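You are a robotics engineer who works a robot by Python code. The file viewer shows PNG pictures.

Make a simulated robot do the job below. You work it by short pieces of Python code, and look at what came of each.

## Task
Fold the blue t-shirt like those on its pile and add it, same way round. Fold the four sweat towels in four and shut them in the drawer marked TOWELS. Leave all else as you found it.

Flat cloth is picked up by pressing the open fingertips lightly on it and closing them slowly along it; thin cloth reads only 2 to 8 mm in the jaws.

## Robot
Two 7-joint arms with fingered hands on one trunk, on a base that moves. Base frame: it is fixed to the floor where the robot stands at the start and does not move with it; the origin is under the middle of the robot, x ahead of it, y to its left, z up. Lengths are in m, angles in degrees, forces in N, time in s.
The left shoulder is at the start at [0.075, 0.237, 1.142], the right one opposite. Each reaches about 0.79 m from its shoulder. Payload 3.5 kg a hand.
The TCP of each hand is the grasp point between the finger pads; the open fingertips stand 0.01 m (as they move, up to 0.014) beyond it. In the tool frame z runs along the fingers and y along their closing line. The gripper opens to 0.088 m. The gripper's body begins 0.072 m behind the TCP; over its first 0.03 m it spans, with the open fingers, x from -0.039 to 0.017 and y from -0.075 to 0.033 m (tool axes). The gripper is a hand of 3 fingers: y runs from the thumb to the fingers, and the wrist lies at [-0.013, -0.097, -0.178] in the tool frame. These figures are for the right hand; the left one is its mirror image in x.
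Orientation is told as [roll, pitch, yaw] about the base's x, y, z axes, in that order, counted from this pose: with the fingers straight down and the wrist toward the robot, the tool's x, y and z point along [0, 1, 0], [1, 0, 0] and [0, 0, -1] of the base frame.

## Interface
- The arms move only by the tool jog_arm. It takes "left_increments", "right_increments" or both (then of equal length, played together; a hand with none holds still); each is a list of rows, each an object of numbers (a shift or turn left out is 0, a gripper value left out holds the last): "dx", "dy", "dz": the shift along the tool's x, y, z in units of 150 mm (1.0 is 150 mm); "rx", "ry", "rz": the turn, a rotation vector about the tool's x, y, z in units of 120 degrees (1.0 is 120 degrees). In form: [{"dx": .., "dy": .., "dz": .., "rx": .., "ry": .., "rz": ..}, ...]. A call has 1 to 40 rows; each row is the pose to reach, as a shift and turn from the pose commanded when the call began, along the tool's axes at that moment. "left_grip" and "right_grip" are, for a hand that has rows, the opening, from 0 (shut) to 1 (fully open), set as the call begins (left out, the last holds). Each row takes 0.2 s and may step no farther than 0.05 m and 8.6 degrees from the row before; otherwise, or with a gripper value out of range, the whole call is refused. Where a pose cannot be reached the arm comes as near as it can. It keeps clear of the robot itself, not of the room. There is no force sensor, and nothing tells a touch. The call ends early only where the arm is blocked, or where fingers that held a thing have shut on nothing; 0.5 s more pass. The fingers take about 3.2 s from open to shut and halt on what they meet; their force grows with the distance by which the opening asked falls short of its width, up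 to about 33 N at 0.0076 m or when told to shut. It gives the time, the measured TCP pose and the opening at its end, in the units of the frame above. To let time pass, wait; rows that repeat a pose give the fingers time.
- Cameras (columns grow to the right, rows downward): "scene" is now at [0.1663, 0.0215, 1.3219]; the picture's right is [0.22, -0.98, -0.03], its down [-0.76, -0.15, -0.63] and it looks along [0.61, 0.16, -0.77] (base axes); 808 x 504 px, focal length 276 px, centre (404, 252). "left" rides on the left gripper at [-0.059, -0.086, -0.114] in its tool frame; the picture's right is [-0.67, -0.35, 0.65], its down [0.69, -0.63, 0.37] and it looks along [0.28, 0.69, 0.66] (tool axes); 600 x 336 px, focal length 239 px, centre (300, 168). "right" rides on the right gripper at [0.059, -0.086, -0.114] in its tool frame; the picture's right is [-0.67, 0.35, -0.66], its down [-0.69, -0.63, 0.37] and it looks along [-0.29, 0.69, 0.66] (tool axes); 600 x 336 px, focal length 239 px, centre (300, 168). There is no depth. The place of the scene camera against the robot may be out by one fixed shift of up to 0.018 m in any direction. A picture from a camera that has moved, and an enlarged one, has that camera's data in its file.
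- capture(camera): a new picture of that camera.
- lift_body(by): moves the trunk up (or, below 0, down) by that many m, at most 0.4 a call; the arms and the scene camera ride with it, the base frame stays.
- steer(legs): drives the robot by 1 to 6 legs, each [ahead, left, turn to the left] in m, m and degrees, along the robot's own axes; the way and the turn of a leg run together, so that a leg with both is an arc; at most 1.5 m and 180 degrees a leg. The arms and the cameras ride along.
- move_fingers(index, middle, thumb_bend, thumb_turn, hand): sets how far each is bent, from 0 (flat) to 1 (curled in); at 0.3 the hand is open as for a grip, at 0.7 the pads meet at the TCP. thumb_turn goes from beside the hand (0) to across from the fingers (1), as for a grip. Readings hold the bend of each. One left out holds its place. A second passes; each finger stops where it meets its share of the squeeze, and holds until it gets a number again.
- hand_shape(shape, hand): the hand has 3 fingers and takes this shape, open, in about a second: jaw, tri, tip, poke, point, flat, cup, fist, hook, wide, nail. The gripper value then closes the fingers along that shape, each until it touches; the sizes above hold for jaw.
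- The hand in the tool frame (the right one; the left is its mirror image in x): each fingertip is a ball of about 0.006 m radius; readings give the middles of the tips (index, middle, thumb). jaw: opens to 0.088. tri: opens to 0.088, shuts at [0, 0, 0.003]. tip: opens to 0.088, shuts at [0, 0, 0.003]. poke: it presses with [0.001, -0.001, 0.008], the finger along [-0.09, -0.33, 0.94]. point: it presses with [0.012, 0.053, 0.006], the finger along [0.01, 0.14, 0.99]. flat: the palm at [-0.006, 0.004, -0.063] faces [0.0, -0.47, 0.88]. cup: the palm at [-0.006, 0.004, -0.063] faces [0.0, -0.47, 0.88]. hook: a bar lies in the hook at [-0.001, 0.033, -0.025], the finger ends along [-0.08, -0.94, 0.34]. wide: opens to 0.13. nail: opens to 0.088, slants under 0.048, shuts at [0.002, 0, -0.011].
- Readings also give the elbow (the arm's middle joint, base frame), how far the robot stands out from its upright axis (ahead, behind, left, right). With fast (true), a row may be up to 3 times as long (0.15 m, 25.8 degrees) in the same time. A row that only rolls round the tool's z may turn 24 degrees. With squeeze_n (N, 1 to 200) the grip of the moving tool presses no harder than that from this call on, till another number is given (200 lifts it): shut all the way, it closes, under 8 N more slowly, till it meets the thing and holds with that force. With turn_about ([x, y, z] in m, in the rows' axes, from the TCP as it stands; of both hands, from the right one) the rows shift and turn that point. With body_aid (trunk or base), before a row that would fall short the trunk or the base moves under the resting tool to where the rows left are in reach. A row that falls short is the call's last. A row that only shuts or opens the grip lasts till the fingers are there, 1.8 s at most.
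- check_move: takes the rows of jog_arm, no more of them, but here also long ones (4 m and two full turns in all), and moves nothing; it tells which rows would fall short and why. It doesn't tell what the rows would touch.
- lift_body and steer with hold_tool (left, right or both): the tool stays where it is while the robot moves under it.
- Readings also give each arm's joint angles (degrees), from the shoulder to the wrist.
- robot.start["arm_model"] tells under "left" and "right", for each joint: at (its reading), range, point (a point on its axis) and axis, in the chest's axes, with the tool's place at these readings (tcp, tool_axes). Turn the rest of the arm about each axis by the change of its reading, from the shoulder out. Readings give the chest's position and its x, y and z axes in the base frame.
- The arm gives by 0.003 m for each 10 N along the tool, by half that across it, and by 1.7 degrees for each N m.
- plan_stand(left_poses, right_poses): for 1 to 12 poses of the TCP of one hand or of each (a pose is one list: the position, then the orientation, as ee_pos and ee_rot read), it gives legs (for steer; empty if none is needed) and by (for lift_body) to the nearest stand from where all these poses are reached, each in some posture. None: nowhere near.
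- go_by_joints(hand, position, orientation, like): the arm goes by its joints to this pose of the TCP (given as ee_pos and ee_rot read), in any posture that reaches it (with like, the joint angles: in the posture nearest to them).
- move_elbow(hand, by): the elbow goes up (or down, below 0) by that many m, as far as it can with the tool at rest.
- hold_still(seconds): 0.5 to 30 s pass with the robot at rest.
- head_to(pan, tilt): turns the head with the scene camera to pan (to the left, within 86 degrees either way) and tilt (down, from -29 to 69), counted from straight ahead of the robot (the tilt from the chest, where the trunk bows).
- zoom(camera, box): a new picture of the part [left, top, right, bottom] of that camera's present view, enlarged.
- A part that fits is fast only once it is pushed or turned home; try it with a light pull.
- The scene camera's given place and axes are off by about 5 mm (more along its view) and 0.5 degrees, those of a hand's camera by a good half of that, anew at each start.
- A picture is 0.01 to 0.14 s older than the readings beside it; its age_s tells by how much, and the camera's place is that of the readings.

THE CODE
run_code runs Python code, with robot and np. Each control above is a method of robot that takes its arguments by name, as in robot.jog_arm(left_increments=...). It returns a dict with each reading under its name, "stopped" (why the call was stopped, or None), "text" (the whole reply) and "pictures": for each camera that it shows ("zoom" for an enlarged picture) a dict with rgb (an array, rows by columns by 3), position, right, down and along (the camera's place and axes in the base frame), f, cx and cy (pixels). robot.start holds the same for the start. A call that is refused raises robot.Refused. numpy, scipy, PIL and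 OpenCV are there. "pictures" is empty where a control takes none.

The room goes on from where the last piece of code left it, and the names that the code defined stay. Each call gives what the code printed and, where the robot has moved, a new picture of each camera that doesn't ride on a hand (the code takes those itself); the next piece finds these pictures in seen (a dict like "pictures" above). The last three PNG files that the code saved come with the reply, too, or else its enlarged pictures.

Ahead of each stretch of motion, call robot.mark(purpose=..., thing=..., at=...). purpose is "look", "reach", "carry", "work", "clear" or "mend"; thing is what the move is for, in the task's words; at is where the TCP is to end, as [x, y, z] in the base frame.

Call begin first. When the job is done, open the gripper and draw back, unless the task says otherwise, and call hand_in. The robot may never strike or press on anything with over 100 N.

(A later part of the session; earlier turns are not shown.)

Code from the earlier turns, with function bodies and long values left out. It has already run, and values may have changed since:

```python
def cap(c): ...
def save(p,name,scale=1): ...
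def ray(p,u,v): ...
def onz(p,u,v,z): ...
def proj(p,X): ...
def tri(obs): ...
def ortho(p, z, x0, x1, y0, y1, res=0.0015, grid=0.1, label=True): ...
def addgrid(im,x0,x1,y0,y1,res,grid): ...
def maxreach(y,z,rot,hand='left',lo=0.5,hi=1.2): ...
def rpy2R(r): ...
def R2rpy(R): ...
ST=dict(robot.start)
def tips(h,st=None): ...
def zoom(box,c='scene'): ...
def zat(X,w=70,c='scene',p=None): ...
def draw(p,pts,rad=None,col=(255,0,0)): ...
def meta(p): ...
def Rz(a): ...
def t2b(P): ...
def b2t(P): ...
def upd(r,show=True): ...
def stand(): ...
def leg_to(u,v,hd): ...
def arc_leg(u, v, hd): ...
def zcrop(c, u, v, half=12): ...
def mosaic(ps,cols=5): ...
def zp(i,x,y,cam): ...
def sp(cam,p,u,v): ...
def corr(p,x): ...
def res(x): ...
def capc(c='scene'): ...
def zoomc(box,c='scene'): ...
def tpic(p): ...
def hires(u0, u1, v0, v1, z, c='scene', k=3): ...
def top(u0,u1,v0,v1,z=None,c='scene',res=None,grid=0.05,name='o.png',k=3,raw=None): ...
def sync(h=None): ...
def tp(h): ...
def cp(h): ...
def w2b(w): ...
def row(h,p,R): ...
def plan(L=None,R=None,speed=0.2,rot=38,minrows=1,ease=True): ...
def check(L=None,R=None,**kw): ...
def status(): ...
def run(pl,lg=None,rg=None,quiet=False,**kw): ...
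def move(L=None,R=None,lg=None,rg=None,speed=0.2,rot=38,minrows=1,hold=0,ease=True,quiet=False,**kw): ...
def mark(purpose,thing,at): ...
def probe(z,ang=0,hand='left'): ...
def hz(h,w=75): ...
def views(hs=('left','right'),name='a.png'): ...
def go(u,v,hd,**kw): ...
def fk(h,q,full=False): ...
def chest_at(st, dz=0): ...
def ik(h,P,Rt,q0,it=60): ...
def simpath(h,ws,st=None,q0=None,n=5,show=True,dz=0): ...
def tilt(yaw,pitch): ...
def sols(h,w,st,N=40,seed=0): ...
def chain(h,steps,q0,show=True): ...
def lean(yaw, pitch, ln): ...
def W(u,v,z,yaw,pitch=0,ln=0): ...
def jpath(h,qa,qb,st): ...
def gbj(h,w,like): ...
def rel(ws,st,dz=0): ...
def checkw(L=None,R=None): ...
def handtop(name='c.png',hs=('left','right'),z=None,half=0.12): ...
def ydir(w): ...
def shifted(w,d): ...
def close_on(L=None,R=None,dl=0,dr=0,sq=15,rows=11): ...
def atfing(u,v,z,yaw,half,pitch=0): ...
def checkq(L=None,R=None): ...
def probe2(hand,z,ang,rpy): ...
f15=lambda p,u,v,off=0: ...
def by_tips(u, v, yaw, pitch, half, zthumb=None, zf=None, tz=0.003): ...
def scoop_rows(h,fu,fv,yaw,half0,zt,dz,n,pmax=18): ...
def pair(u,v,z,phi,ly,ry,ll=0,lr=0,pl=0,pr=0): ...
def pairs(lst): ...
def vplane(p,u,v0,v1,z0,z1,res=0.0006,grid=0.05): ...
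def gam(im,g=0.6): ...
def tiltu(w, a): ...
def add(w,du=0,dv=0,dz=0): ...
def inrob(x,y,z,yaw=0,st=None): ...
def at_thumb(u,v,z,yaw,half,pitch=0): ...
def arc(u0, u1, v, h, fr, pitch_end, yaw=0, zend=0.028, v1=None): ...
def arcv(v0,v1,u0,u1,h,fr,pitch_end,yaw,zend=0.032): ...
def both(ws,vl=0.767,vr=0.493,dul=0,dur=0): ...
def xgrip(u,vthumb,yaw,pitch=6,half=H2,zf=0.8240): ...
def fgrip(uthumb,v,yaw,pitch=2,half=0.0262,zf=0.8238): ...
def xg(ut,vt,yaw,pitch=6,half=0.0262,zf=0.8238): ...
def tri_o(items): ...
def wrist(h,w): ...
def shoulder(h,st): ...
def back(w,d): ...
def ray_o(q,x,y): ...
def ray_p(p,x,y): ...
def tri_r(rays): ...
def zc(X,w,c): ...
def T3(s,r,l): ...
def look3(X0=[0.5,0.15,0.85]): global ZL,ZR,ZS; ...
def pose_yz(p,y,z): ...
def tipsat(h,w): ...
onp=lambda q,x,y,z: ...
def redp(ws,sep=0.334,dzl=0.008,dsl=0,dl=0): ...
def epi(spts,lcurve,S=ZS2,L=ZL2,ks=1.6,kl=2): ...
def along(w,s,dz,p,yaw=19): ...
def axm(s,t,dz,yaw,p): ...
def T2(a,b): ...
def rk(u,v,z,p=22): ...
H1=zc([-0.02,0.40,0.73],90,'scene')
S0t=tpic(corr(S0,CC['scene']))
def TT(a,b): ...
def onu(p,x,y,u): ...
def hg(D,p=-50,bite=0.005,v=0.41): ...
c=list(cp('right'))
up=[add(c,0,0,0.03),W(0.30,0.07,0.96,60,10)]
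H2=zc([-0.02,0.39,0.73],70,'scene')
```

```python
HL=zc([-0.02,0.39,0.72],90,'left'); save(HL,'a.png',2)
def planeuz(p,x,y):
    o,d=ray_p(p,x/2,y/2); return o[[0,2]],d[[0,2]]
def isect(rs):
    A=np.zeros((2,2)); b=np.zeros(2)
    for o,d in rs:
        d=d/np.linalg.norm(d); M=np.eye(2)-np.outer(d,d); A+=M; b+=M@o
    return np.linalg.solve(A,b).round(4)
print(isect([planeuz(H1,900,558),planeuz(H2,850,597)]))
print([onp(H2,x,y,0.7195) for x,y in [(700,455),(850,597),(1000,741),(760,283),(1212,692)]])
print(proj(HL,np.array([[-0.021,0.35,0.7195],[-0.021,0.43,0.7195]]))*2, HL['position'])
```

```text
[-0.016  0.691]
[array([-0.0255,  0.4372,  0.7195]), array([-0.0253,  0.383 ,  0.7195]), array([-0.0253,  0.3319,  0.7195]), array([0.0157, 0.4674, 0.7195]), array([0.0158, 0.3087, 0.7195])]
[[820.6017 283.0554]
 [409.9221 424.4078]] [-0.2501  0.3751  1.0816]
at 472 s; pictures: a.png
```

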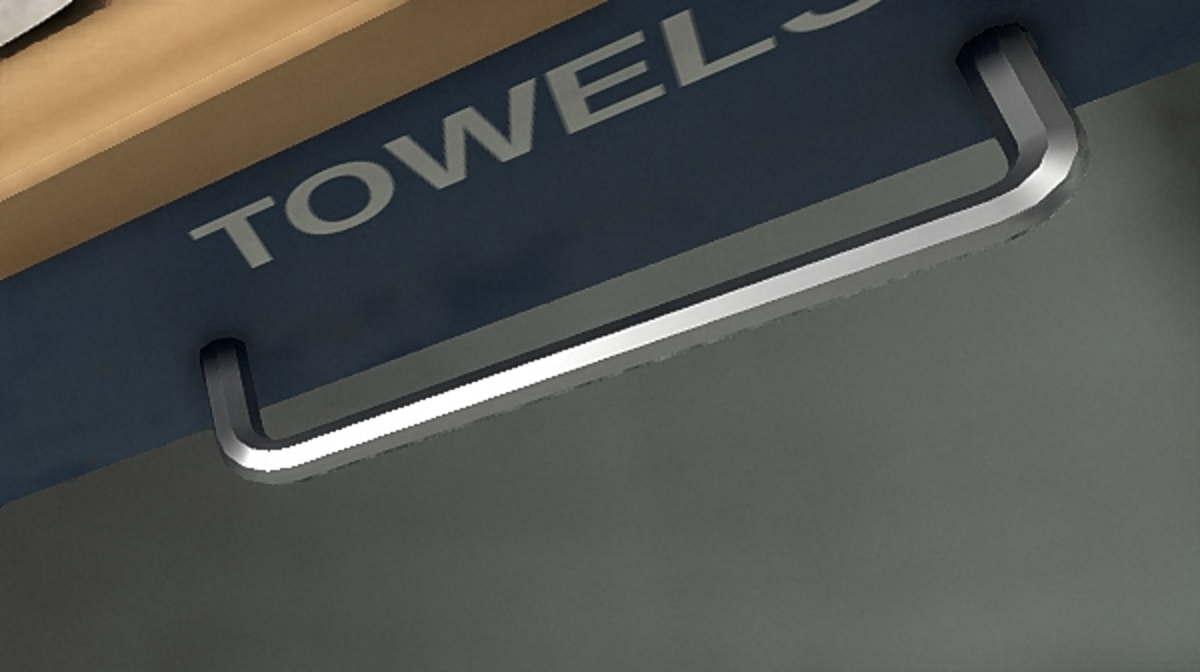

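```python
for nm,a,b in [('foot L',(760,283),(223,351)),('foot R',(1212,692),(997,50)),('bend L',(650,378),(250,455)),('bend R',(1080,784),(1052,178))]:
    print(nm,tri_r([ray_p(H2,a[0]/2,a[1]/2),ray_p(HL,b[0]/2,b[1]/2)]))
print(isect([planeuz(HL,620,343),planeuz(H2,850,597)]))
```

```text
foot L (array([0.0154, 0.466 , 0.7232]), [0.0014, 0.0014])
foot R (array([0.0168, 0.3092, 0.7201]), [0.0012, 0.0012])
bend L (array([-0.0186,  0.4641,  0.7217]), [0.003, 0.003])
bend R (array([-0.0195,  0.3114,  0.723 ]), [0.0017, 0.0017])
[-0.0321  0.7405]
at 472 s; pictures: none, as the robot has not moved
```

```python
BAR=np.array([-0.023,0.385,0.721])
p=-47
def hg(D,p=-47,bite=0.005,v=0.38):
    w=[BAR[0]-D,v,BAR[2],0,p,0]; return back(w,-bite)
ws=[[-0.14,0.41,0.86,0,-24,12],back(hg(0),0.075),back(hg(0),0.03)]
check(L=ws+[hg(0),hg(0.36)])
mark('reach','drawer marked TOWELS',hg(0))
move(L=ws,speed=0.2)
HL2=zc([-0.02,0.385,0.72],130,'left'); save(HL2,'a.png',2)
H3=zc([-0.02,0.39,0.73],70,'scene'); save(H3,'b.png',2)
print(proj(HL2,np.array([[BAR[0],0.35,BAR[2]],[BAR[0],0.43,BAR[2]]]))*2, HL2['position'])
```

```text
20 rows: every row is in reach
left at [ -0.0415   0.3822   0.7375   0.     -46.8     -0.1   ] err mm [-0.2  2.2 -0.5] w 0.0394 elbow [-0.487  0.332  0.924] [37.8, 37.9, -57.0, 74.3, 16.2, 22.8, 19.2]
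right at [ 0.2113  0.0638  0.9599  0.1    10.2    89.8   ] err mm [ 0.6  1.  -0.6] w 0.0822 elbow [ 0.173 -0.28   1.098] [40.6, 78.0, -20.5, 109.8, 113.5, -89.5, 22.6]
t 474.9 stand [-0.3406 -0.0889 49.7   ] chest [-0.3277 -0.0752  1.1382] [-0.216, 0.239]
[[766.2194 207.7297]
 [406.5751 524.0692]] [-0.1839  0.3223  0.7553]
at 475 s; pictures: scene, a.png, b.png
```

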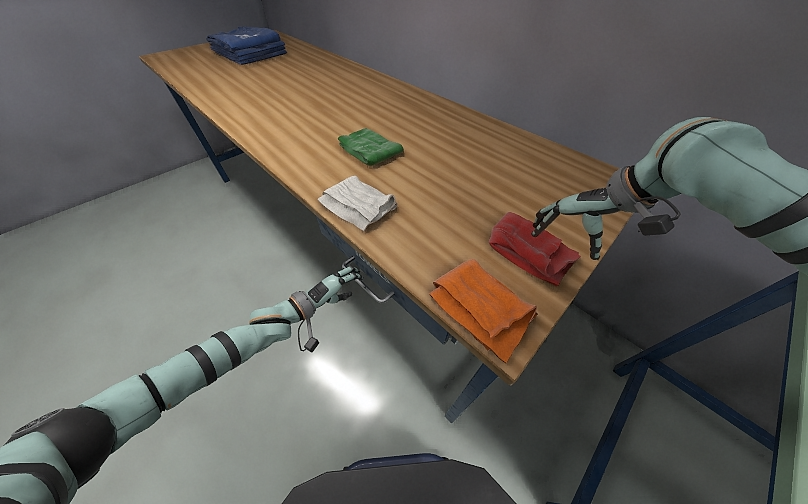

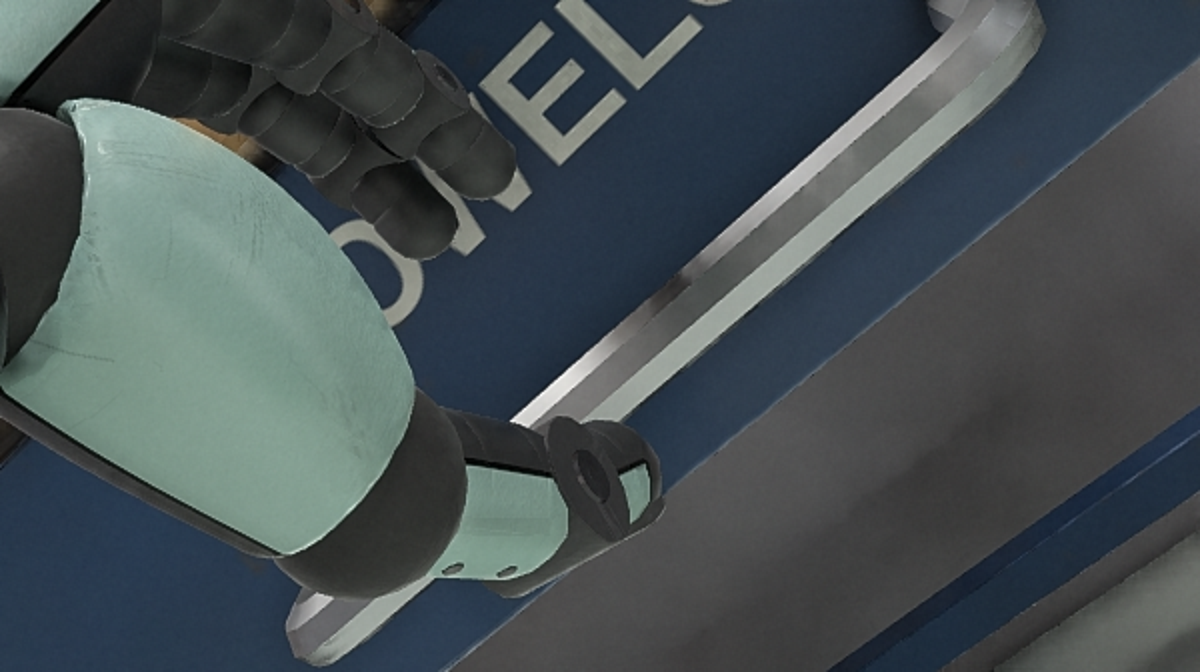

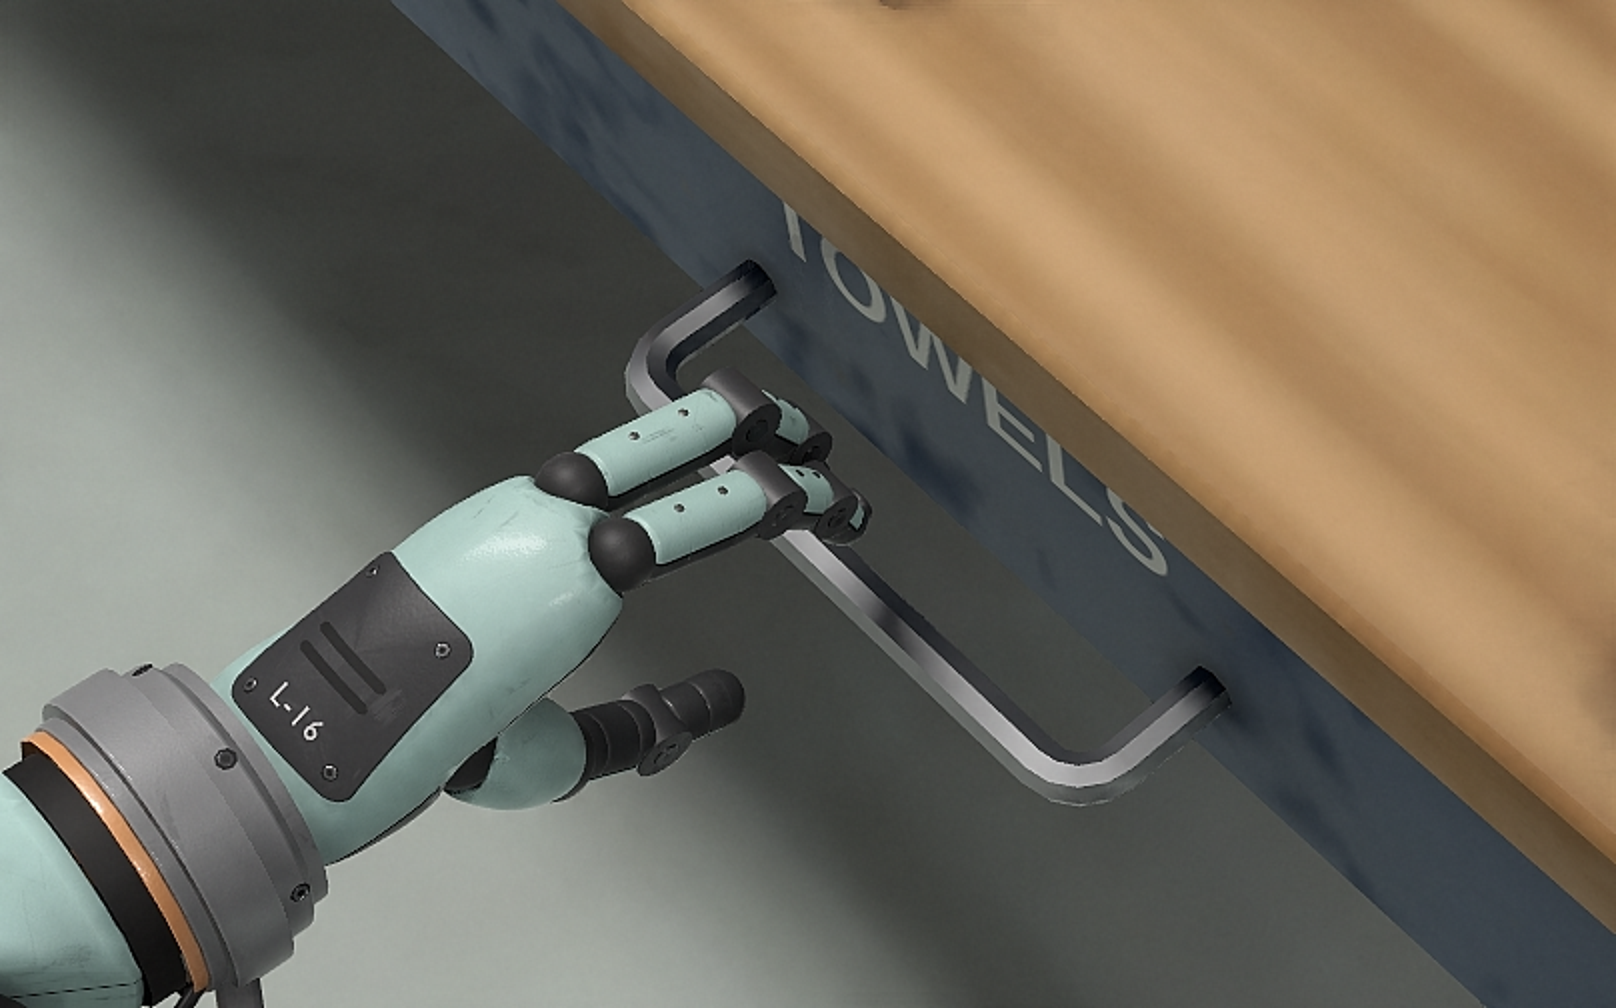

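```python
b=isect([planeuz(HL2,766,245),planeuz(HL,620,343),planeuz(H3,950,690)]); print(b)
BAR=np.array([b[0],0.385,b[1]])
move(L=[hg(0,bite=0.007)],speed=0.08,quiet=True)
mark('work','drawer marked TOWELS',hg(0.2))
move(L=[hg(0,bite=0.007)],lg=0,squeeze_n=40,ease=False)
print(ST['left_fingertips'],ST['left_bend'])
save(zc([-0.02,0.385,0.72],110,'left'),'a.png',2)
```

```text
[-0.022   0.7178]
left at [ -0.0135   0.3819   0.7066   0.1    -46.6     -0.1   ] err mm [ 3.4  1.9 -6.4] w 0.0053 elbow [-0.447  0.321  0.914] [41.0, 30.5, -59.3, 61.5, 13.8, 28.7, 17.8]
right at [ 0.2129  0.0643  0.9593  0.1    10.3    89.8   ] err mm [ 2.2  1.5 -1.2] w 0.0822 elbow [ 0.173 -0.281  1.099] [40.4, 78.4, -20.3, 110.3, 113.6, -89.4, 22.8]
t 478.6 stand [-0.3405 -0.089  49.7   ] chest [-0.3242 -0.0734  1.1379] [-0.216, 0.239]
[[-0.0049, 0.0053, 0.0023], [0.0076, 0.005, 0.0022], [-0.0004, -0.0037, 0.0]] [0.71, 0.71, 0.69, 1.0]
at 479 s; pictures: scene, a.png
```

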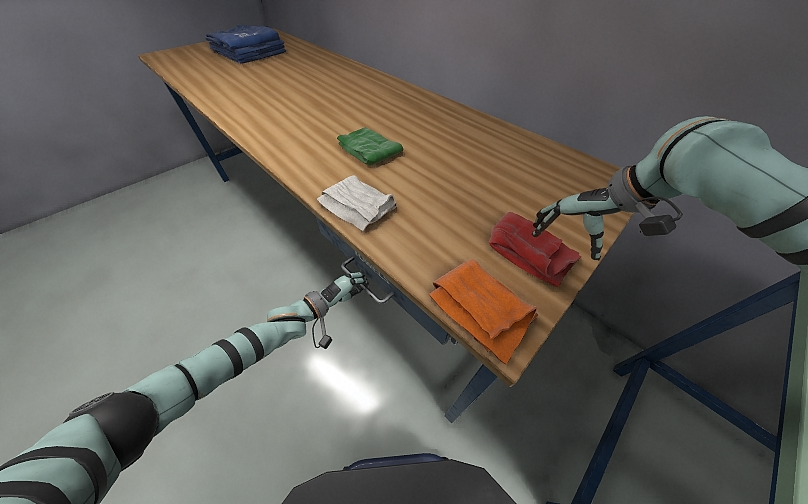

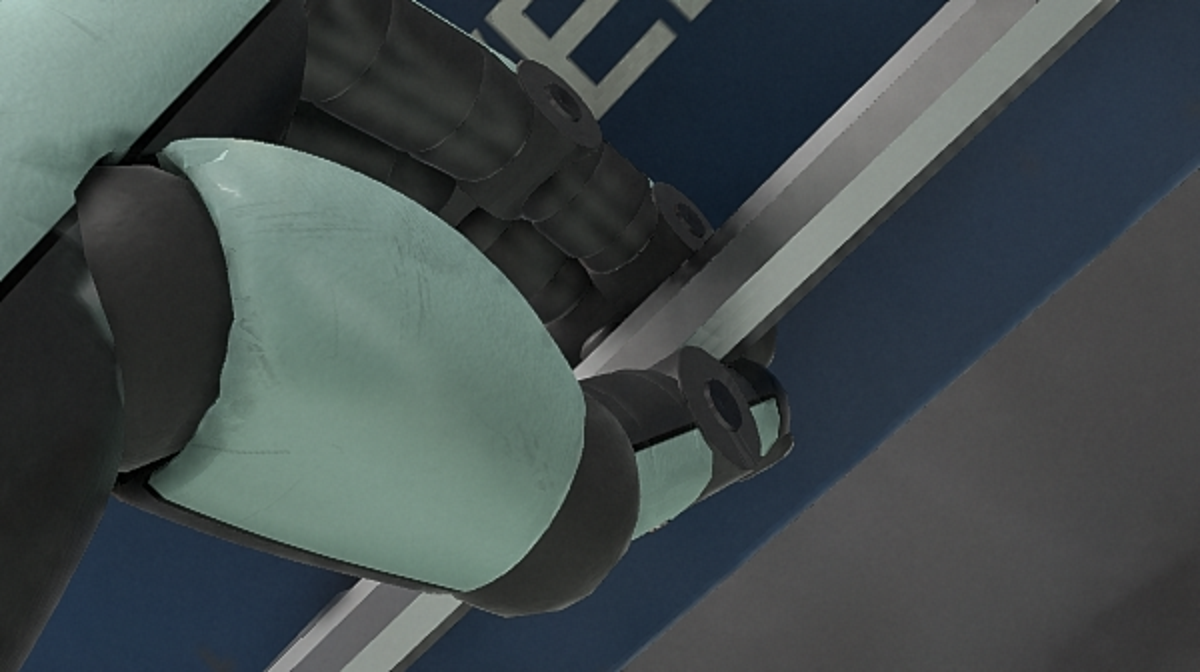

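```python
G0=[-0.0145,0.381,0.708,0,-47,0]
move(L=[add(G0,-0.02),add(G0,-0.20)],speed=0.11)
print(ST['left_fingertips'],ST['left_bend'])
D1=zc([-0.10,0.39,0.73],130,'scene'); save(D1,'a.png',2)
```

```text
left at [ -0.2105   0.3826   0.7041  -0.     -46.7      0.    ] err mm [ 4.   1.6 -3.9] w 0.0031 elbow [-0.612  0.313  0.946] [19.0, 54.7, -53.6, 84.2, 11.3, 39.9, 12.0]
right at [ 0.2122  0.0645  0.9592  0.1    10.3    89.8   ] err mm [ 1.5  1.7 -1.3] w 0.0822 elbow [ 0.173 -0.28   1.098] [40.5, 78.1, -20.4, 110.0, 113.6, -89.4, 22.6]
t 481.2 stand [-0.3406 -0.0889 49.7   ] chest [-0.3261 -0.0738  1.1381] [-0.216, 0.239]
[[-0.006, 0.0071, 0.002], [0.0061, 0.0048, 0.0021], [-0.0019, -0.0005, -0.0008]] [0.7, 0.71, 0.71, 1.0]
at 481 s; pictures: scene, a.png
```

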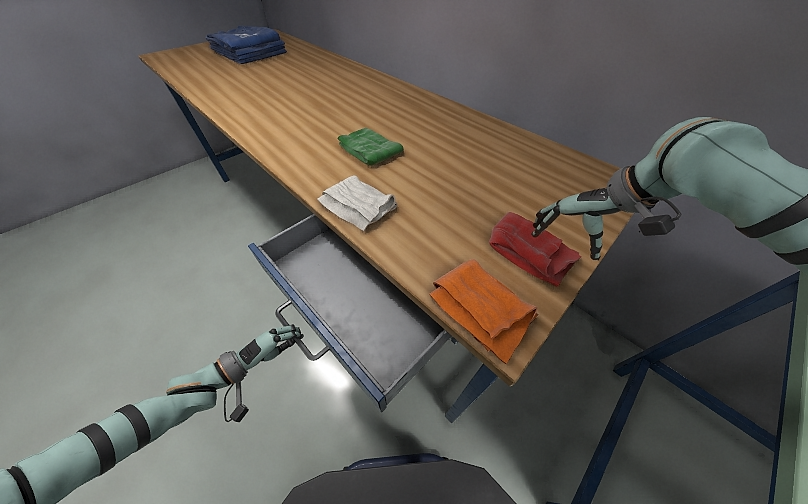

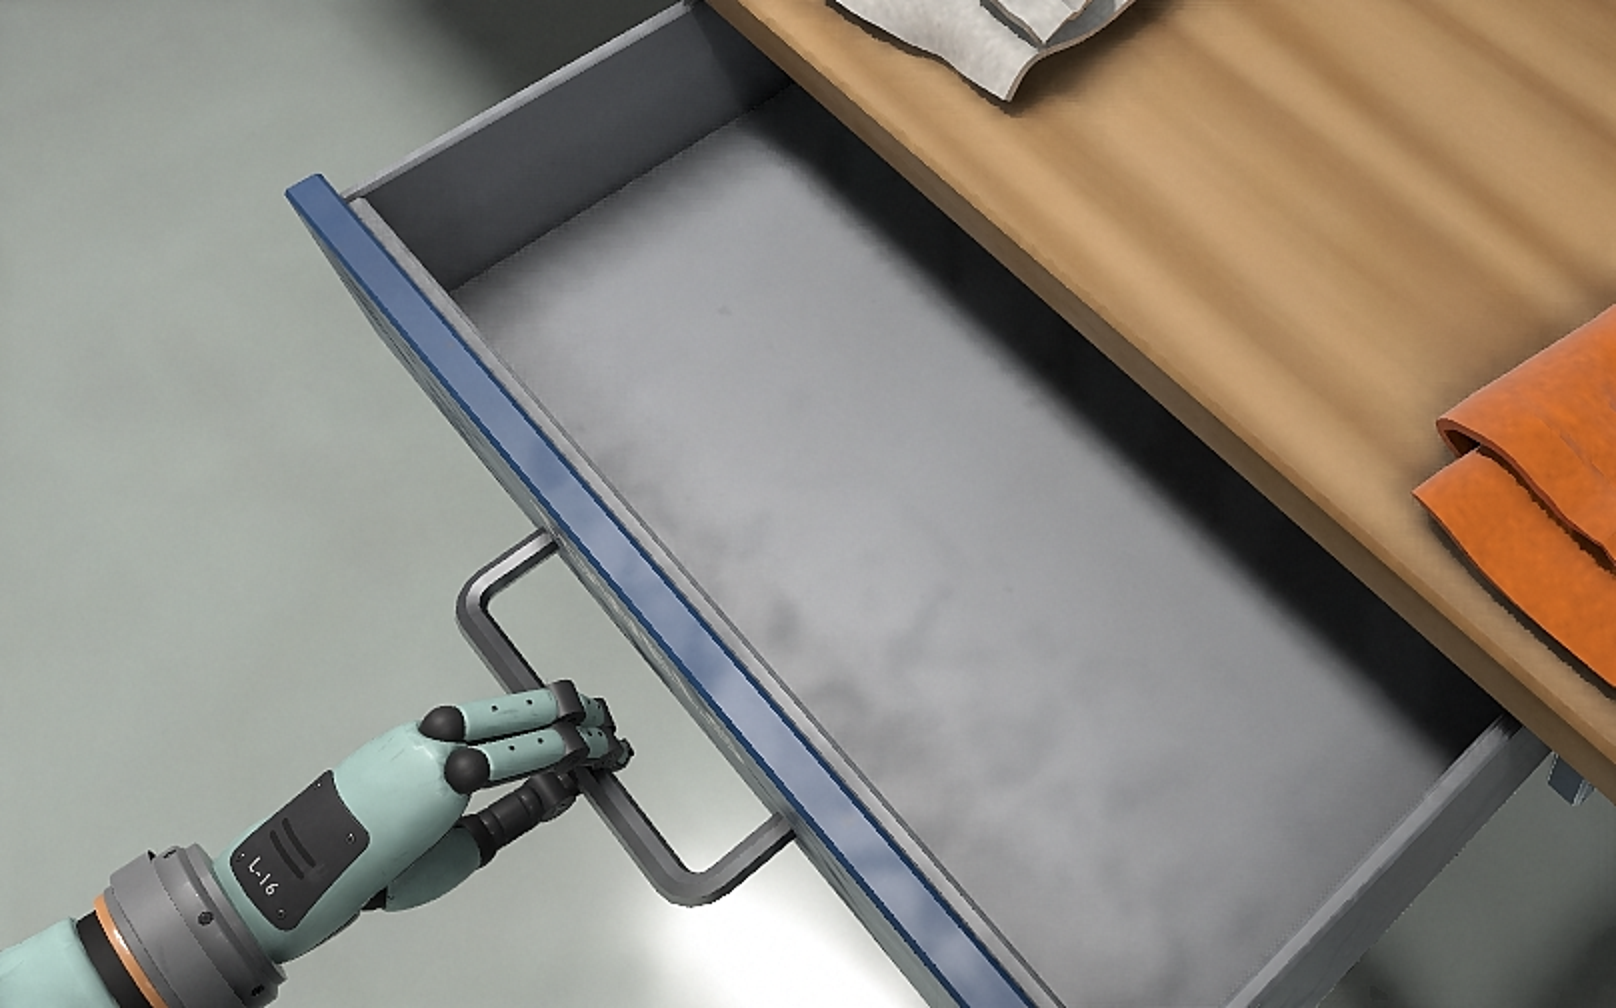

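```python
pl=tpic(capc('left')); save(gam(pl['rgb'],0.7),'b.png',2)
pr=tpic(capc('right')); save(gam(pr['rgb'],0.7),'c.png',2)
uf=0.017-0.197
print('panel top front-left',onu(D1,286/2,192/2,uf),'inner rim corner',[onp(D1,372,202,z) for z in (0.77,0.78)],'floor corner L',[onp(D1,452,292,z) for z in (0.695,0.70,0.705)],[onp(D1,790,88,z) for z in (0.695,0.70)])
print('right rim',[onp(D1,1503,715,z) for z in (0.77,0.78)],[onp(D1,1230,1000,z) for z in (0.77,0.78)])
```

```text
panel top front-left [-0.18    0.6193  0.8017] inner rim corner [array([-0.1544,  0.6242,  0.77  ]), array([-0.1556,  0.6137,  0.78  ])] floor corner L [array([-0.1449,  0.6277,  0.695 ]), array([-0.1455,  0.6231,  0.7   ]), array([-0.1461,  0.6184,  0.705 ])] [array([0.04  , 0.6272, 0.695 ]), array([0.0379, 0.6225, 0.7   ])]
right rim [array([0.0117, 0.1466, 0.77  ]), array([0.0075, 0.1447, 0.78  ])] [array([-0.118 ,  0.1462,  0.77  ]), array([-0.1199,  0.1443,  0.78  ])]
at 481 s; pictures: b.png, c.png
```

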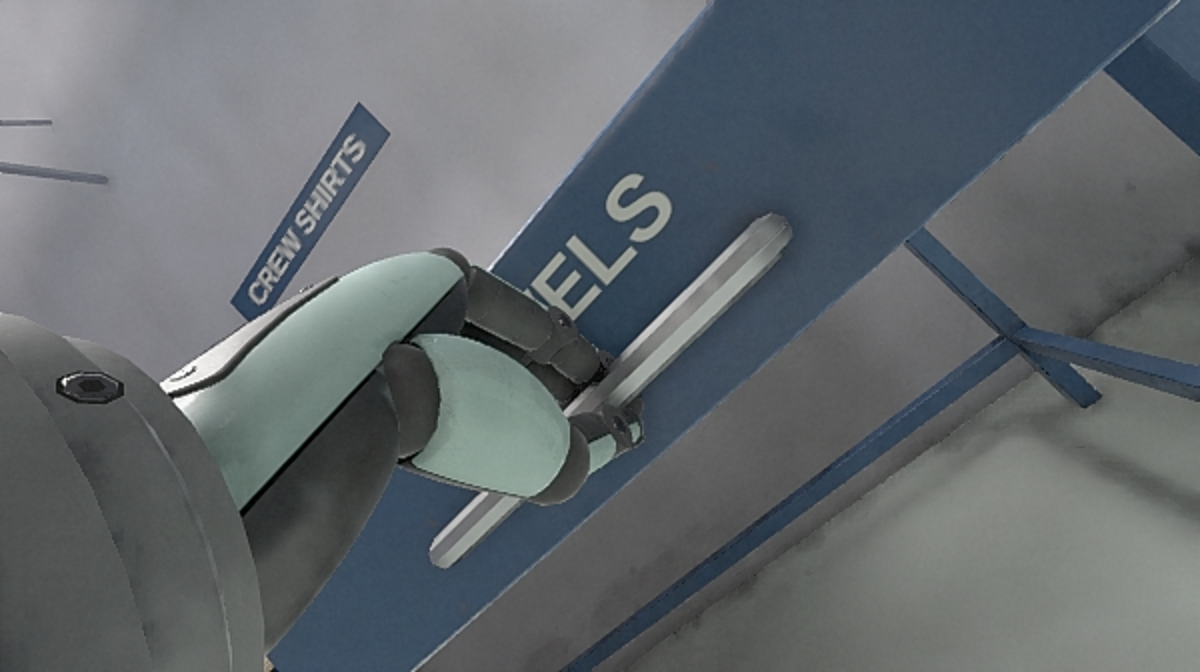

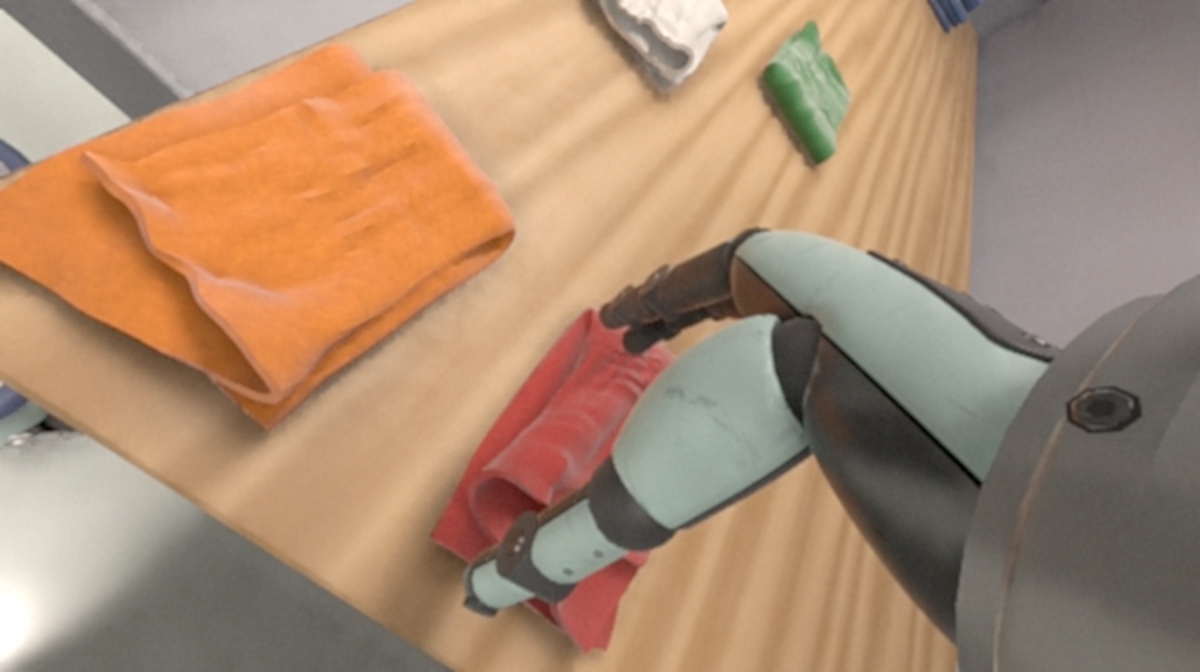

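```python
ps=tpic(capc('scene'))
for D in (0.197,0.30,0.36):
    print(D,proj(ps,np.array([[0.017-D,0.139,0.688],[0.017-D,0.139,0.785]])).round())
st=stand()
for x,y in [(282,503),(297,486),(325,474),(345,468),(365,458),(435,453),(485,468),(515,503)]:
    P=onp(ps,2*x,2*y,0.69); print((x,y),P,(Rz(-st[2])@(P-[st[0],st[1],0]))[:2].round(3))
print(ST['stands out'])
print(checkq(L=[add(G0,-0.28),add(G0,-0.37)]))
```

```text
0.197 [[380. 413.]
 [377. 403.]]
0.3 [[339. 457.]
 [328. 454.]]
0.36 [[311. 487.]
 [294. 490.]]
(282, 503) [-0.3883  0.1555  0.69  ] [0.156 0.194]
(297, 486) [-0.3586  0.157   0.69  ] [0.176 0.173]
(325, 474) [-0.3144  0.1363  0.69  ] [0.189 0.126]
(345, 468) [-0.2839  0.118   0.69  ] [0.195 0.091]
(365, 458) [-0.2489  0.1038  0.69  ] [0.206 0.055]
(435, 453) [-0.1513  0.0179  0.69  ] [ 0.204 -0.075]
(485, 468) [-0.1032 -0.0607  0.69  ] [ 0.175 -0.163]
(515, 503) [-0.106  -0.1244  0.69  ] [ 0.125 -0.202]
[0.54, 0.26, 0.54, 0.59]
every row is in reach
at 481 s; pictures: scene
```

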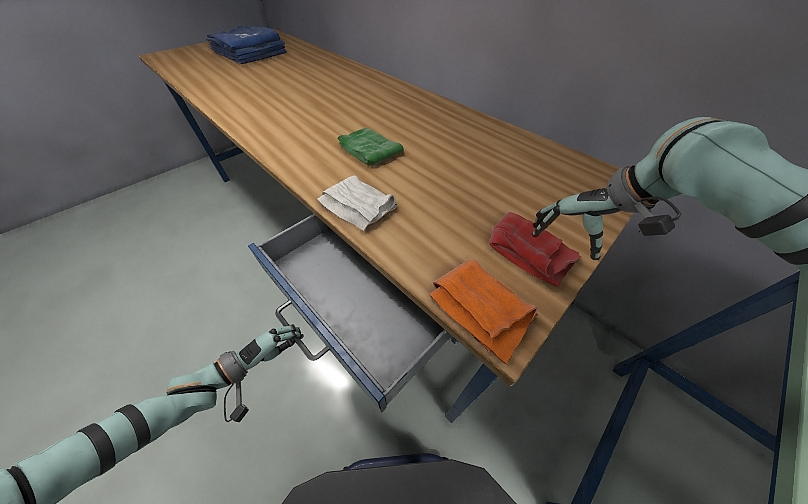

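```python
mark('work','drawer marked TOWELS',add(G0,-0.35))
for D in (0.26,0.31,0.355):
    r=move(L=[add(G0,-D)],speed=0.06,ease=False,squeeze_n=18,quiet=True)
    e=tp('left')[:3]-cp('left')[:3]; print(D,tp('left').round(4),(e*1000).round(1),ST['left_grip_width'],ST['left_fingertips'])
    if r.get('stopped') or e[0]>0.008: break
status()
D1=zc([-0.16,0.39,0.73],150,'scene'); save(D1,'a.png',2)
```

```text
0.26 [ -0.2703   0.3814   0.7045  -0.     -46.8     -0.2   ] [ 4.2  0.4 -3.5] 0.0025 [[-0.0032, 0.0077, 0.0038], [0.0084, 0.0048, 0.003], [0.0003, -0.0011, 0.0003]]
0.31 [ -0.3208   0.3814   0.7046  -0.     -46.8     -0.2   ] [ 3.7  0.4 -3.4] 0.0025 [[-0.0032, 0.0077, 0.0038], [0.0084, 0.0048, 0.003], [0.0003, -0.0011, 0.0003]]
0.355 [ -0.3569   0.3812   0.704    0.     -46.7     -0.3   ] [12.6  0.2 -4. ] 0.0022 [[-0.0004, 0.0112, 0.0042], [0.0071, 0.0076, 0.0034], [-0.0001, 0.0004, -0.0006]]
left at [ -0.3569   0.3812   0.704    0.     -46.7     -0.3   ] err mm [12.6  0.2 -4. ] w 0.0022 elbow [-0.683  0.292  0.994] [4.2, 67.2, -50.7, 83.4, 5.0, 62.3, 4.9]
right at [ 0.2153  0.0635  0.9577  0.3    10.3    89.8   ] err mm [ 4.6  0.7 -2.8] w 0.0822 elbow [ 0.173 -0.281  1.098] [40.5, 78.1, -20.4, 110.0, 113.6, -89.5, 22.7]
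t 485.2 stand [-0.3403 -0.089  49.7   ] chest [-0.3226 -0.0747  1.138 ] [-0.216, 0.239]
at 485 s; pictures: scene, a.png
```

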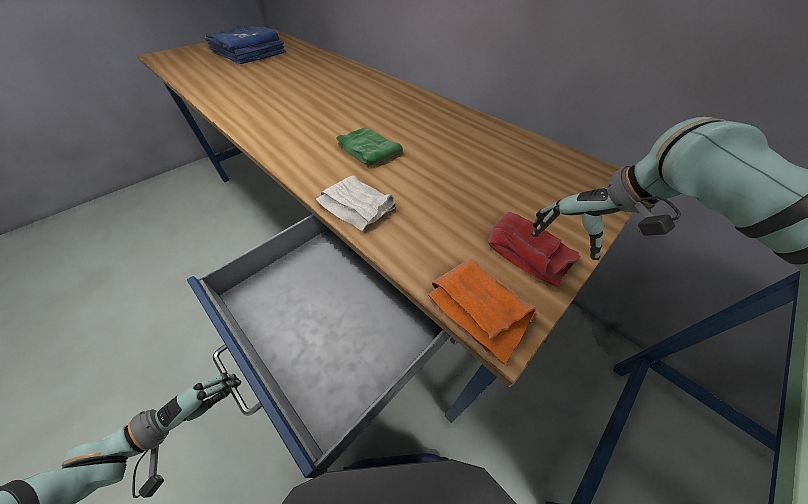

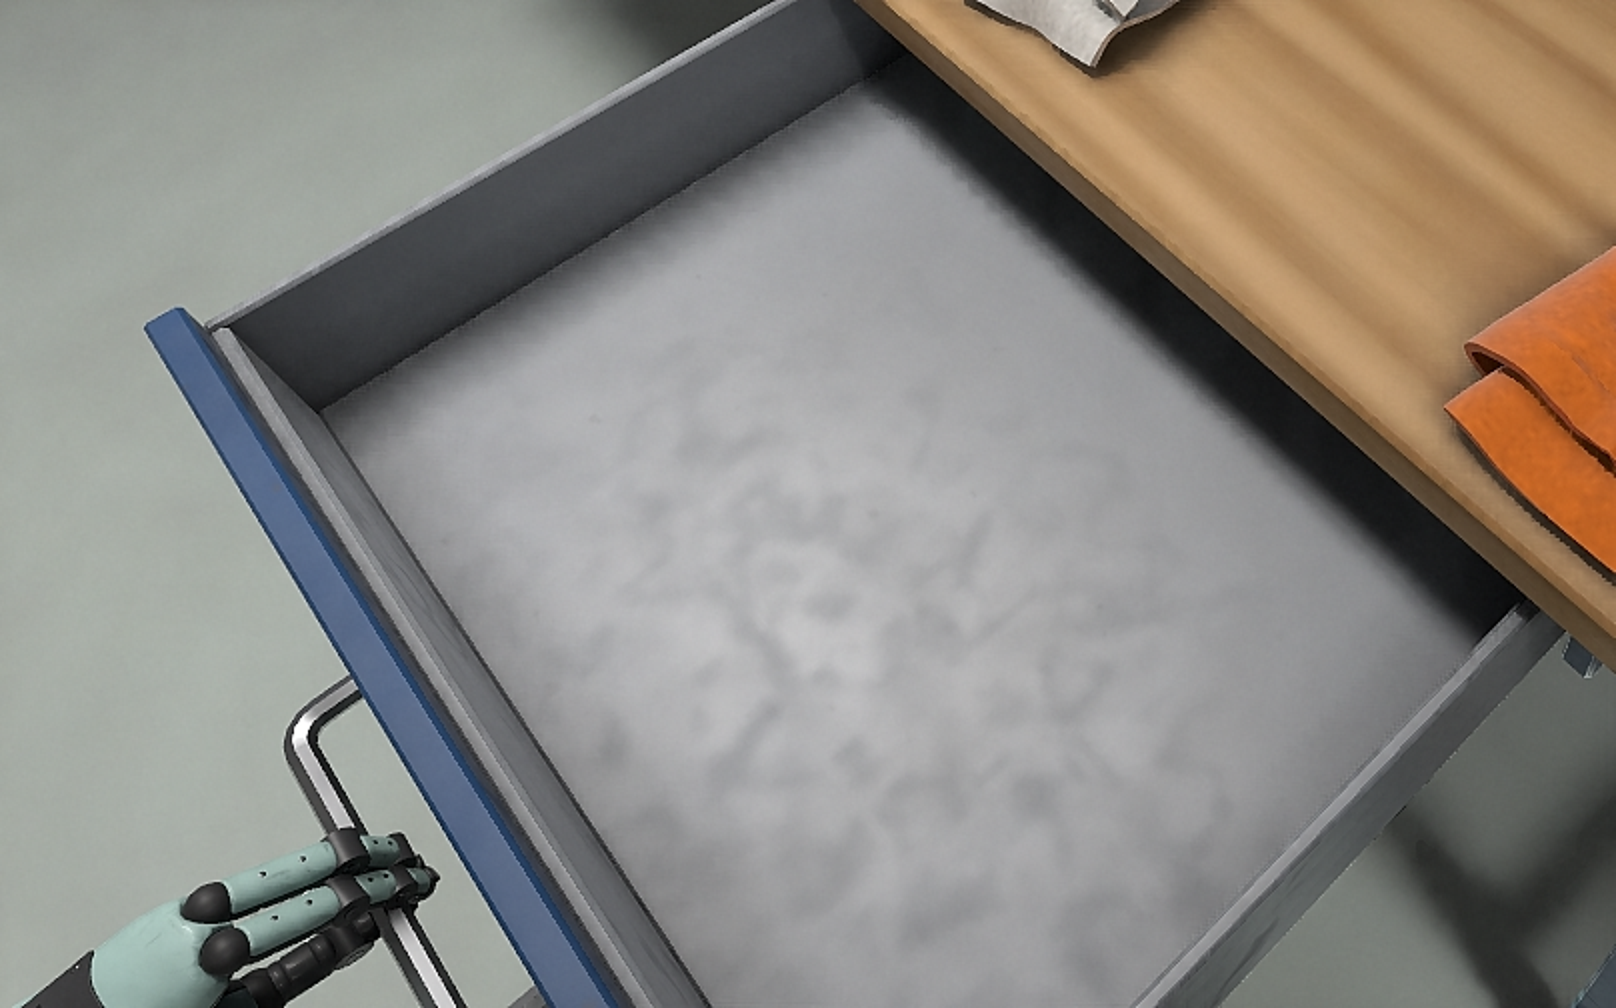

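```python
G1=[-0.3535,0.381,0.705,0,-47,0]
park=W(-0.36,0.50,0.96,28)
ws=[back(G1,0.05),[-0.42,0.43,0.83,0,-28,12],park]
print(checkq(L=[G1]+ws))
mark('clear','drawer marked TOWELS',park)
move(L=[G1],lg=0.45,minrows=6,ease=False,squeeze_n=15,quiet=True)
print(ST['left_grip_width'])
if ST['left_grip_width']>0.025:
    move(L=ws,speed=0.22)
    qd=top(-0.36,0.06,0.08,0.70,z=0.698,name='o.png')
```

```text
every row is in reach
0.0397
left at [-0.3615  0.5028  0.9595 -0.1    -0.     28.    ] err mm [-1.5  2.8 -0.5] w 0.0397 elbow [-0.554  0.303  1.354] [-15.9, 146.6, -15.6, 114.9, 39.2, 17.6, 75.1]
right at [ 0.2105  0.0641  0.9603  0.     10.3    89.8   ] err mm [-0.2  1.3 -0.2] w 0.0822 elbow [ 0.173 -0.279  1.098] [40.7, 77.9, -20.6, 109.7, 113.5, -89.6, 22.6]
t 489.4 stand [-0.3406 -0.0889 49.7   ] chest [-0.3289 -0.0752  1.1382] [-0.216, 0.239]
at 489 s; pictures: scene, o.png
```

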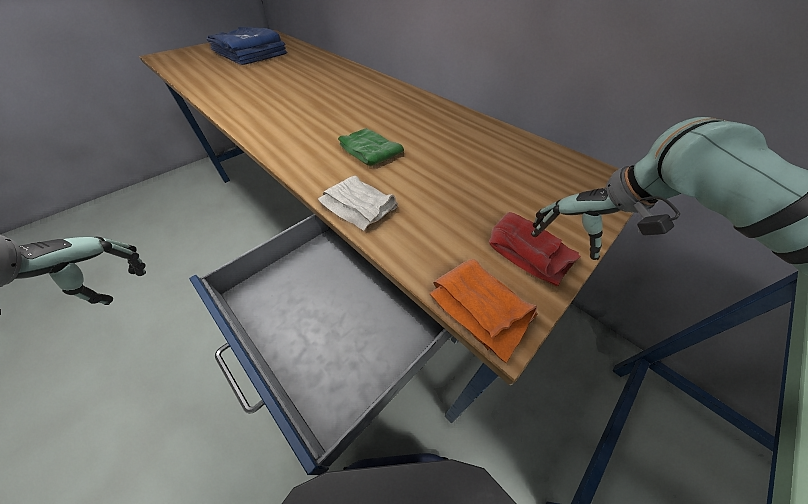

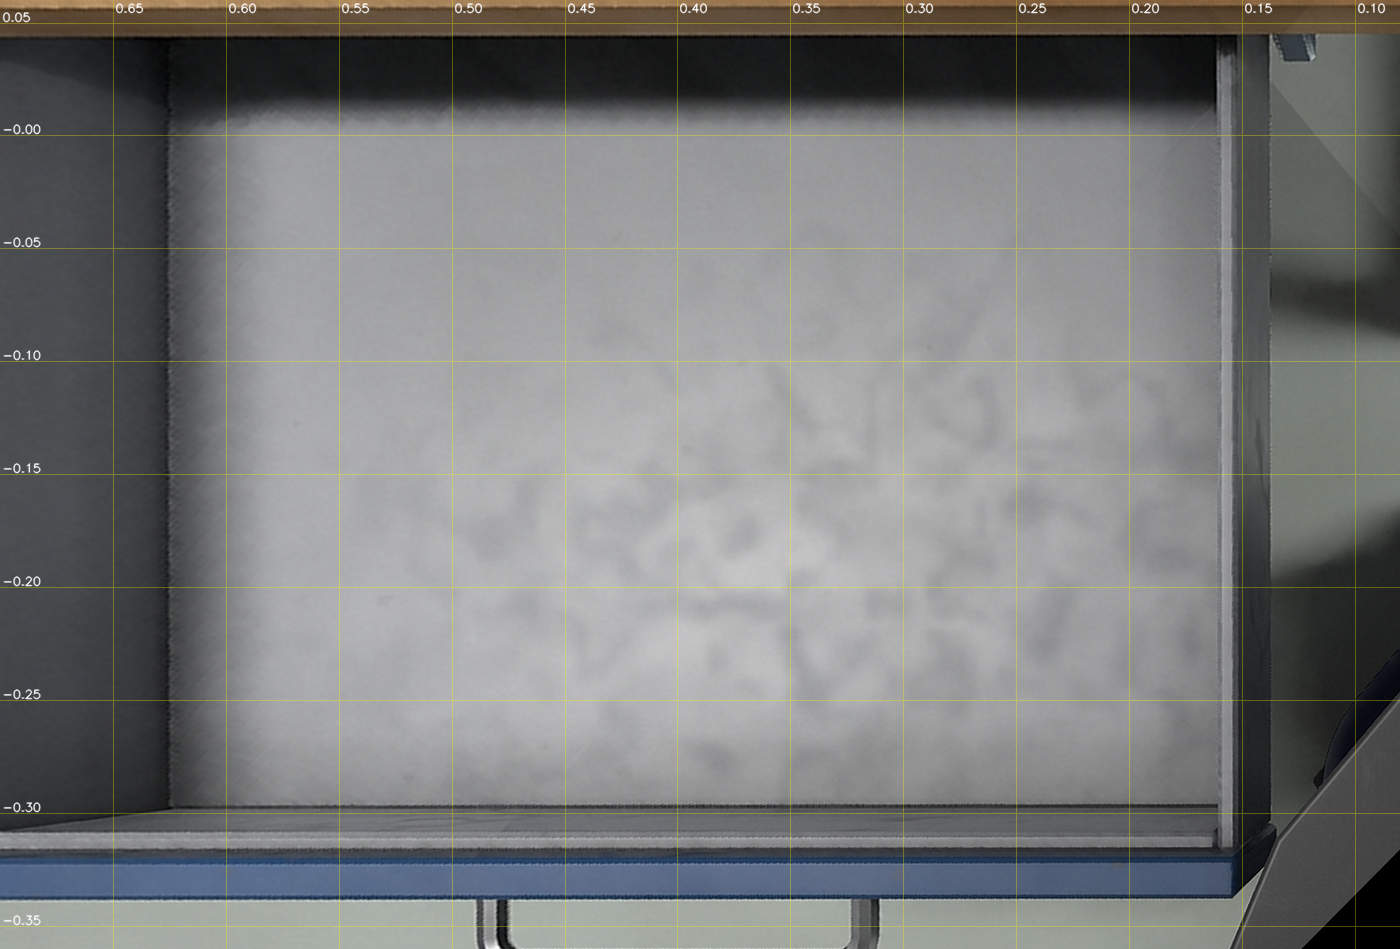

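```python
HF=0.031; GO=0.58
gO=xg(0.088,0.167,83,11,half=HF)
def layR(u,v0,z0=0.698,L=0.16,yaw=90,sg=1,pe=20):
    # tail lands at v0, hand runs on along sg*v
    return [W(u,v0-sg*0.005,z0+L+0.035,yaw,10),W(u,v0+sg*0.025,z0+L-0.005,yaw,14),W(u,v0+sg*0.09,z0+0.10,yaw,17),W(u,v0+sg*0.145,z0+0.05,yaw,pe),W(u,v0+sg*0.172,z0+0.02,yaw,pe)]
cO=shifted(gO,-0.018)
pth=[add(gO,0.02,-0.02,0.08),add(gO,0,0,0.03),gO,cO,add(cO,0,-0.02,0.05),W(0.07,0.11,1.0,86,8),W(-0.03,0.15,1.01,90,8),W(-0.08,0.18,0.96,90,10)]+layR(-0.08,0.19)
print(np.round(gO,4)); print(checkq(R=pth)); check(R=pth)
print(checkq(R=pth[:6]+[W(-0.1,0.15,1.01,90,8),W(-0.22,0.18,0.97,90,10)]+layR(-0.22,0.19)))
q,e=simpath('right',pth)
q,e=simpath('right',pth[:6]+[W(-0.1,0.15,1.01,90,8),W(-0.22,0.18,0.97,90,10)]+layR(-0.22,0.19))
```

```text
[ 0.0919  0.199   0.8333  0.     11.     83.    ]
every row is in reach
26 rows: every row is in reach
every row is in reach
r [ 0.112  0.179  0.913  0.    11.    83.   ] [ 57.  56. -40. 110.  93. -95.  53.] err 0.000 elbow [ 0.17 -0.16  1.05]
r [ 0.092  0.199  0.863  0.    11.    83.   ] [ 54.  49. -44. 107.  84. -92.  52.] err 0.000 elbow [ 0.16 -0.14  1.01]
r [ 0.092  0.199  0.833  0.    11.    83.   ] [ 51.  47. -45. 105.  79. -89.  50.] err 0.000 elbow [ 0.15 -0.14  1.  ]
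r [ 0.09   0.181  0.833  0.    11.    83.   ] [ 49.  50. -44. 109.  79. -89.  51.] err 0.000 elbow [ 0.15 -0.16  1.  ]
r [ 0.09   0.161  0.883  0.    11.    83.   ] [ 52.  56. -42. 116.  88. -93.  56.] err 0.000 elbow [ 0.17 -0.17  1.03]
r [ 0.07  0.11  1.    0.    8.   86.  ] [ 59.  71. -33. 130. 108. -97.  62.] err 0.000 elbow [ 0.19 -0.22  1.11]
r [-0.03  0.15  1.01  0.    8.   90.  ] [  76.   56.  -46.  134.  107. -105.   83.] err 0.000 elbow [ 0.18 -0.11  1.12]
r [-0.08  0.18  0.96 -0.   10.   90.  ] [  76.   43.  -56.  130.   97. -108.   91.] err 0.000 elbow [ 0.16 -0.05  1.09]
r [-0.08   0.185  0.893 -0.    10.    90.   ] [  66.   40.  -60.  127.   83. -104.   85.] err 0.000 elbow [ 0.14 -0.07  1.03]
r [-0.08   0.215  0.853  0.    14.    90.   ] [  65.   34.  -62.  115.   81. -101.   78.] err 0.000 elbow [ 0.12 -0.05  1.01]
r [-0.08   0.28   0.798 -0.    17.    90.   ] [ 65.  22. -63.  91.  76. -93.  64.] err 0.000 elbow [ 0.08 -0.01  0.99]
r [-0.08   0.335  0.748  0.    20.    90.   ] [ 68.   9. -64.  64.  73. -83.  49.] err 0.000 elbow [0.03 0.04 0.99]
r [-0.08   0.362  0.718  0.    20.    90.   ] [ 70.   0. -63.  45.  71. -73.  38.] err 0.000 elbow [-0.02  0.06  0.99]
r [ 0.112  0.179  0.913  0.    11.    83.   ] [ 57.  56. -40. 110.  93. -95.  53.] err 0.000 elbow [ 0.17 -0.16  1.05]
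r [ 0.092  0.199  0.863  0.    11.    83.   ] [ 54.  49. -44. 107.  84. -92.  52.] err 0.000 elbow [ 0.16 -0.14  1.01]
r [ 0.092  0.199  0.833  0.    11.    83.   ] [ 51.  47. -45. 105.  79. -89.  50.] err 0.000 elbow [ 0.15 -0.14  1.  ]
r [ 0.09   0.181  0.833  0.    11.    83.   ] [ 49.  50. -44. 109.  79. -89.  51.] err 0.000 elbow [ 0.15 -0.16  1.  ]
r [ 0.09   0.161  0.883  0.    11.    83.   ] [ 52.  56. -42. 116.  88. -93.  56.] err 0.000 elbow [ 0.17 -0.17  1.03]
r [ 0.07  0.11  1.    0.    8.   86.  ] [ 59.  71. -33. 130. 108. -97.  62.] err 0.000 elbow [ 0.19 -0.22  1.11]
r [-0.1   0.15  1.01  0.    8.   90.  ] [  85.   47.  -55.  137.  107. -109.  101.] err 0.000 elbow [ 0.16 -0.05  1.14]
r [-0.22  0.18  0.97 -0.   10.   90.  ] [  94.   22.  -69.  128.  100. -112.  119.] err 0.000 elbow [0.07 0.06 1.14]
r [-0.22   0.185  0.893 -0.    10.    90.   ] [  83.   19.  -76.  125.   84. -110.  115.] err 0.000 elbow [0.07 0.05 1.07]
r [-0.22   0.215  0.853  0.    14.    90.   ] [  78.   15.  -77.  113.   81. -104.  104.] err 0.000 elbow [0.05 0.05 1.04]
r [-0.22   0.28   0.798 -0.    17.    90.   ] [ 75.   7. -77.  89.  75. -94.  86.] err 0.000 elbow [0.01 0.06 1.01]
r [-0.22   0.335  0.748  0.    20.    90.   ] [ 74.  -5. -76.  61.  73. -82.  67.] err 0.000 elbow [-0.04  0.07  1.  ]
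r [-0.22   0.362  0.718  0.    20.    90.   ] [ 75. -14. -75.  40.  72. -72.  54.] err 0.000 elbow [-0.09  0.08  1.  ]
at 489 s; pictures: scene
```

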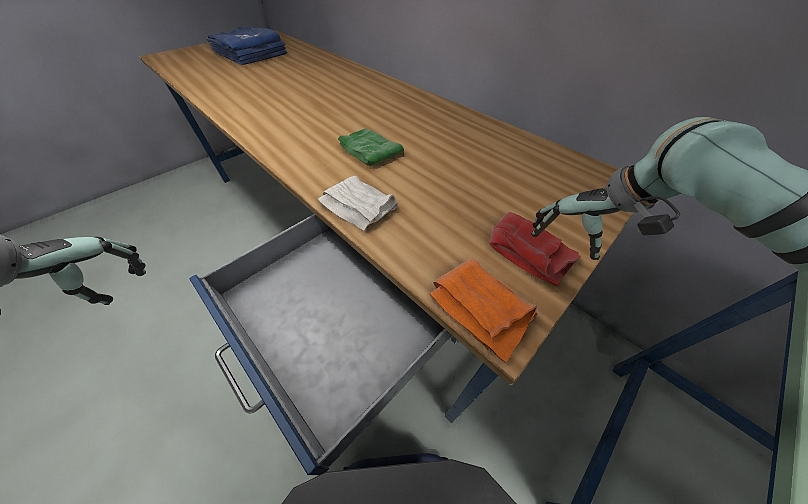

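```python
mark('reach','orange sweat towel',gO)
move(R=[add(gO,0.03,-0.03,0.075),add(gO,0,0,0.03),gO],rg=GO,speed=0.16)
print(b2t(tips('right')))
views(('right',),'a.png')
```

```text
left at [-0.362   0.502   0.9589 -0.2    -0.1    28.    ] err mm [-2.   2.  -1.1] w 0.0397 elbow [-0.555  0.303  1.353] [-16.2, 146.3, -15.3, 115.0, 39.5, 17.3, 74.9]
right at [ 0.0914  0.2013  0.8361 -0.2    10.7    82.8   ] err mm [-0.5  2.3  2.8] w 0.0508 elbow [ 0.152 -0.144  1.   ] [51.4, 47.5, -44.9, 105.8, 78.8, -88.8, 50.6]
t 491.7 stand [-0.3406 -0.0889 49.7   ] chest [-0.3299 -0.0755  1.139 ] [-0.216, 0.239]
[[0.0906 0.231  0.8265]
 [0.1039 0.2296 0.8283]
 [0.0889 0.1705 0.8405]]
at 492 s; pictures: scene, a.png
```

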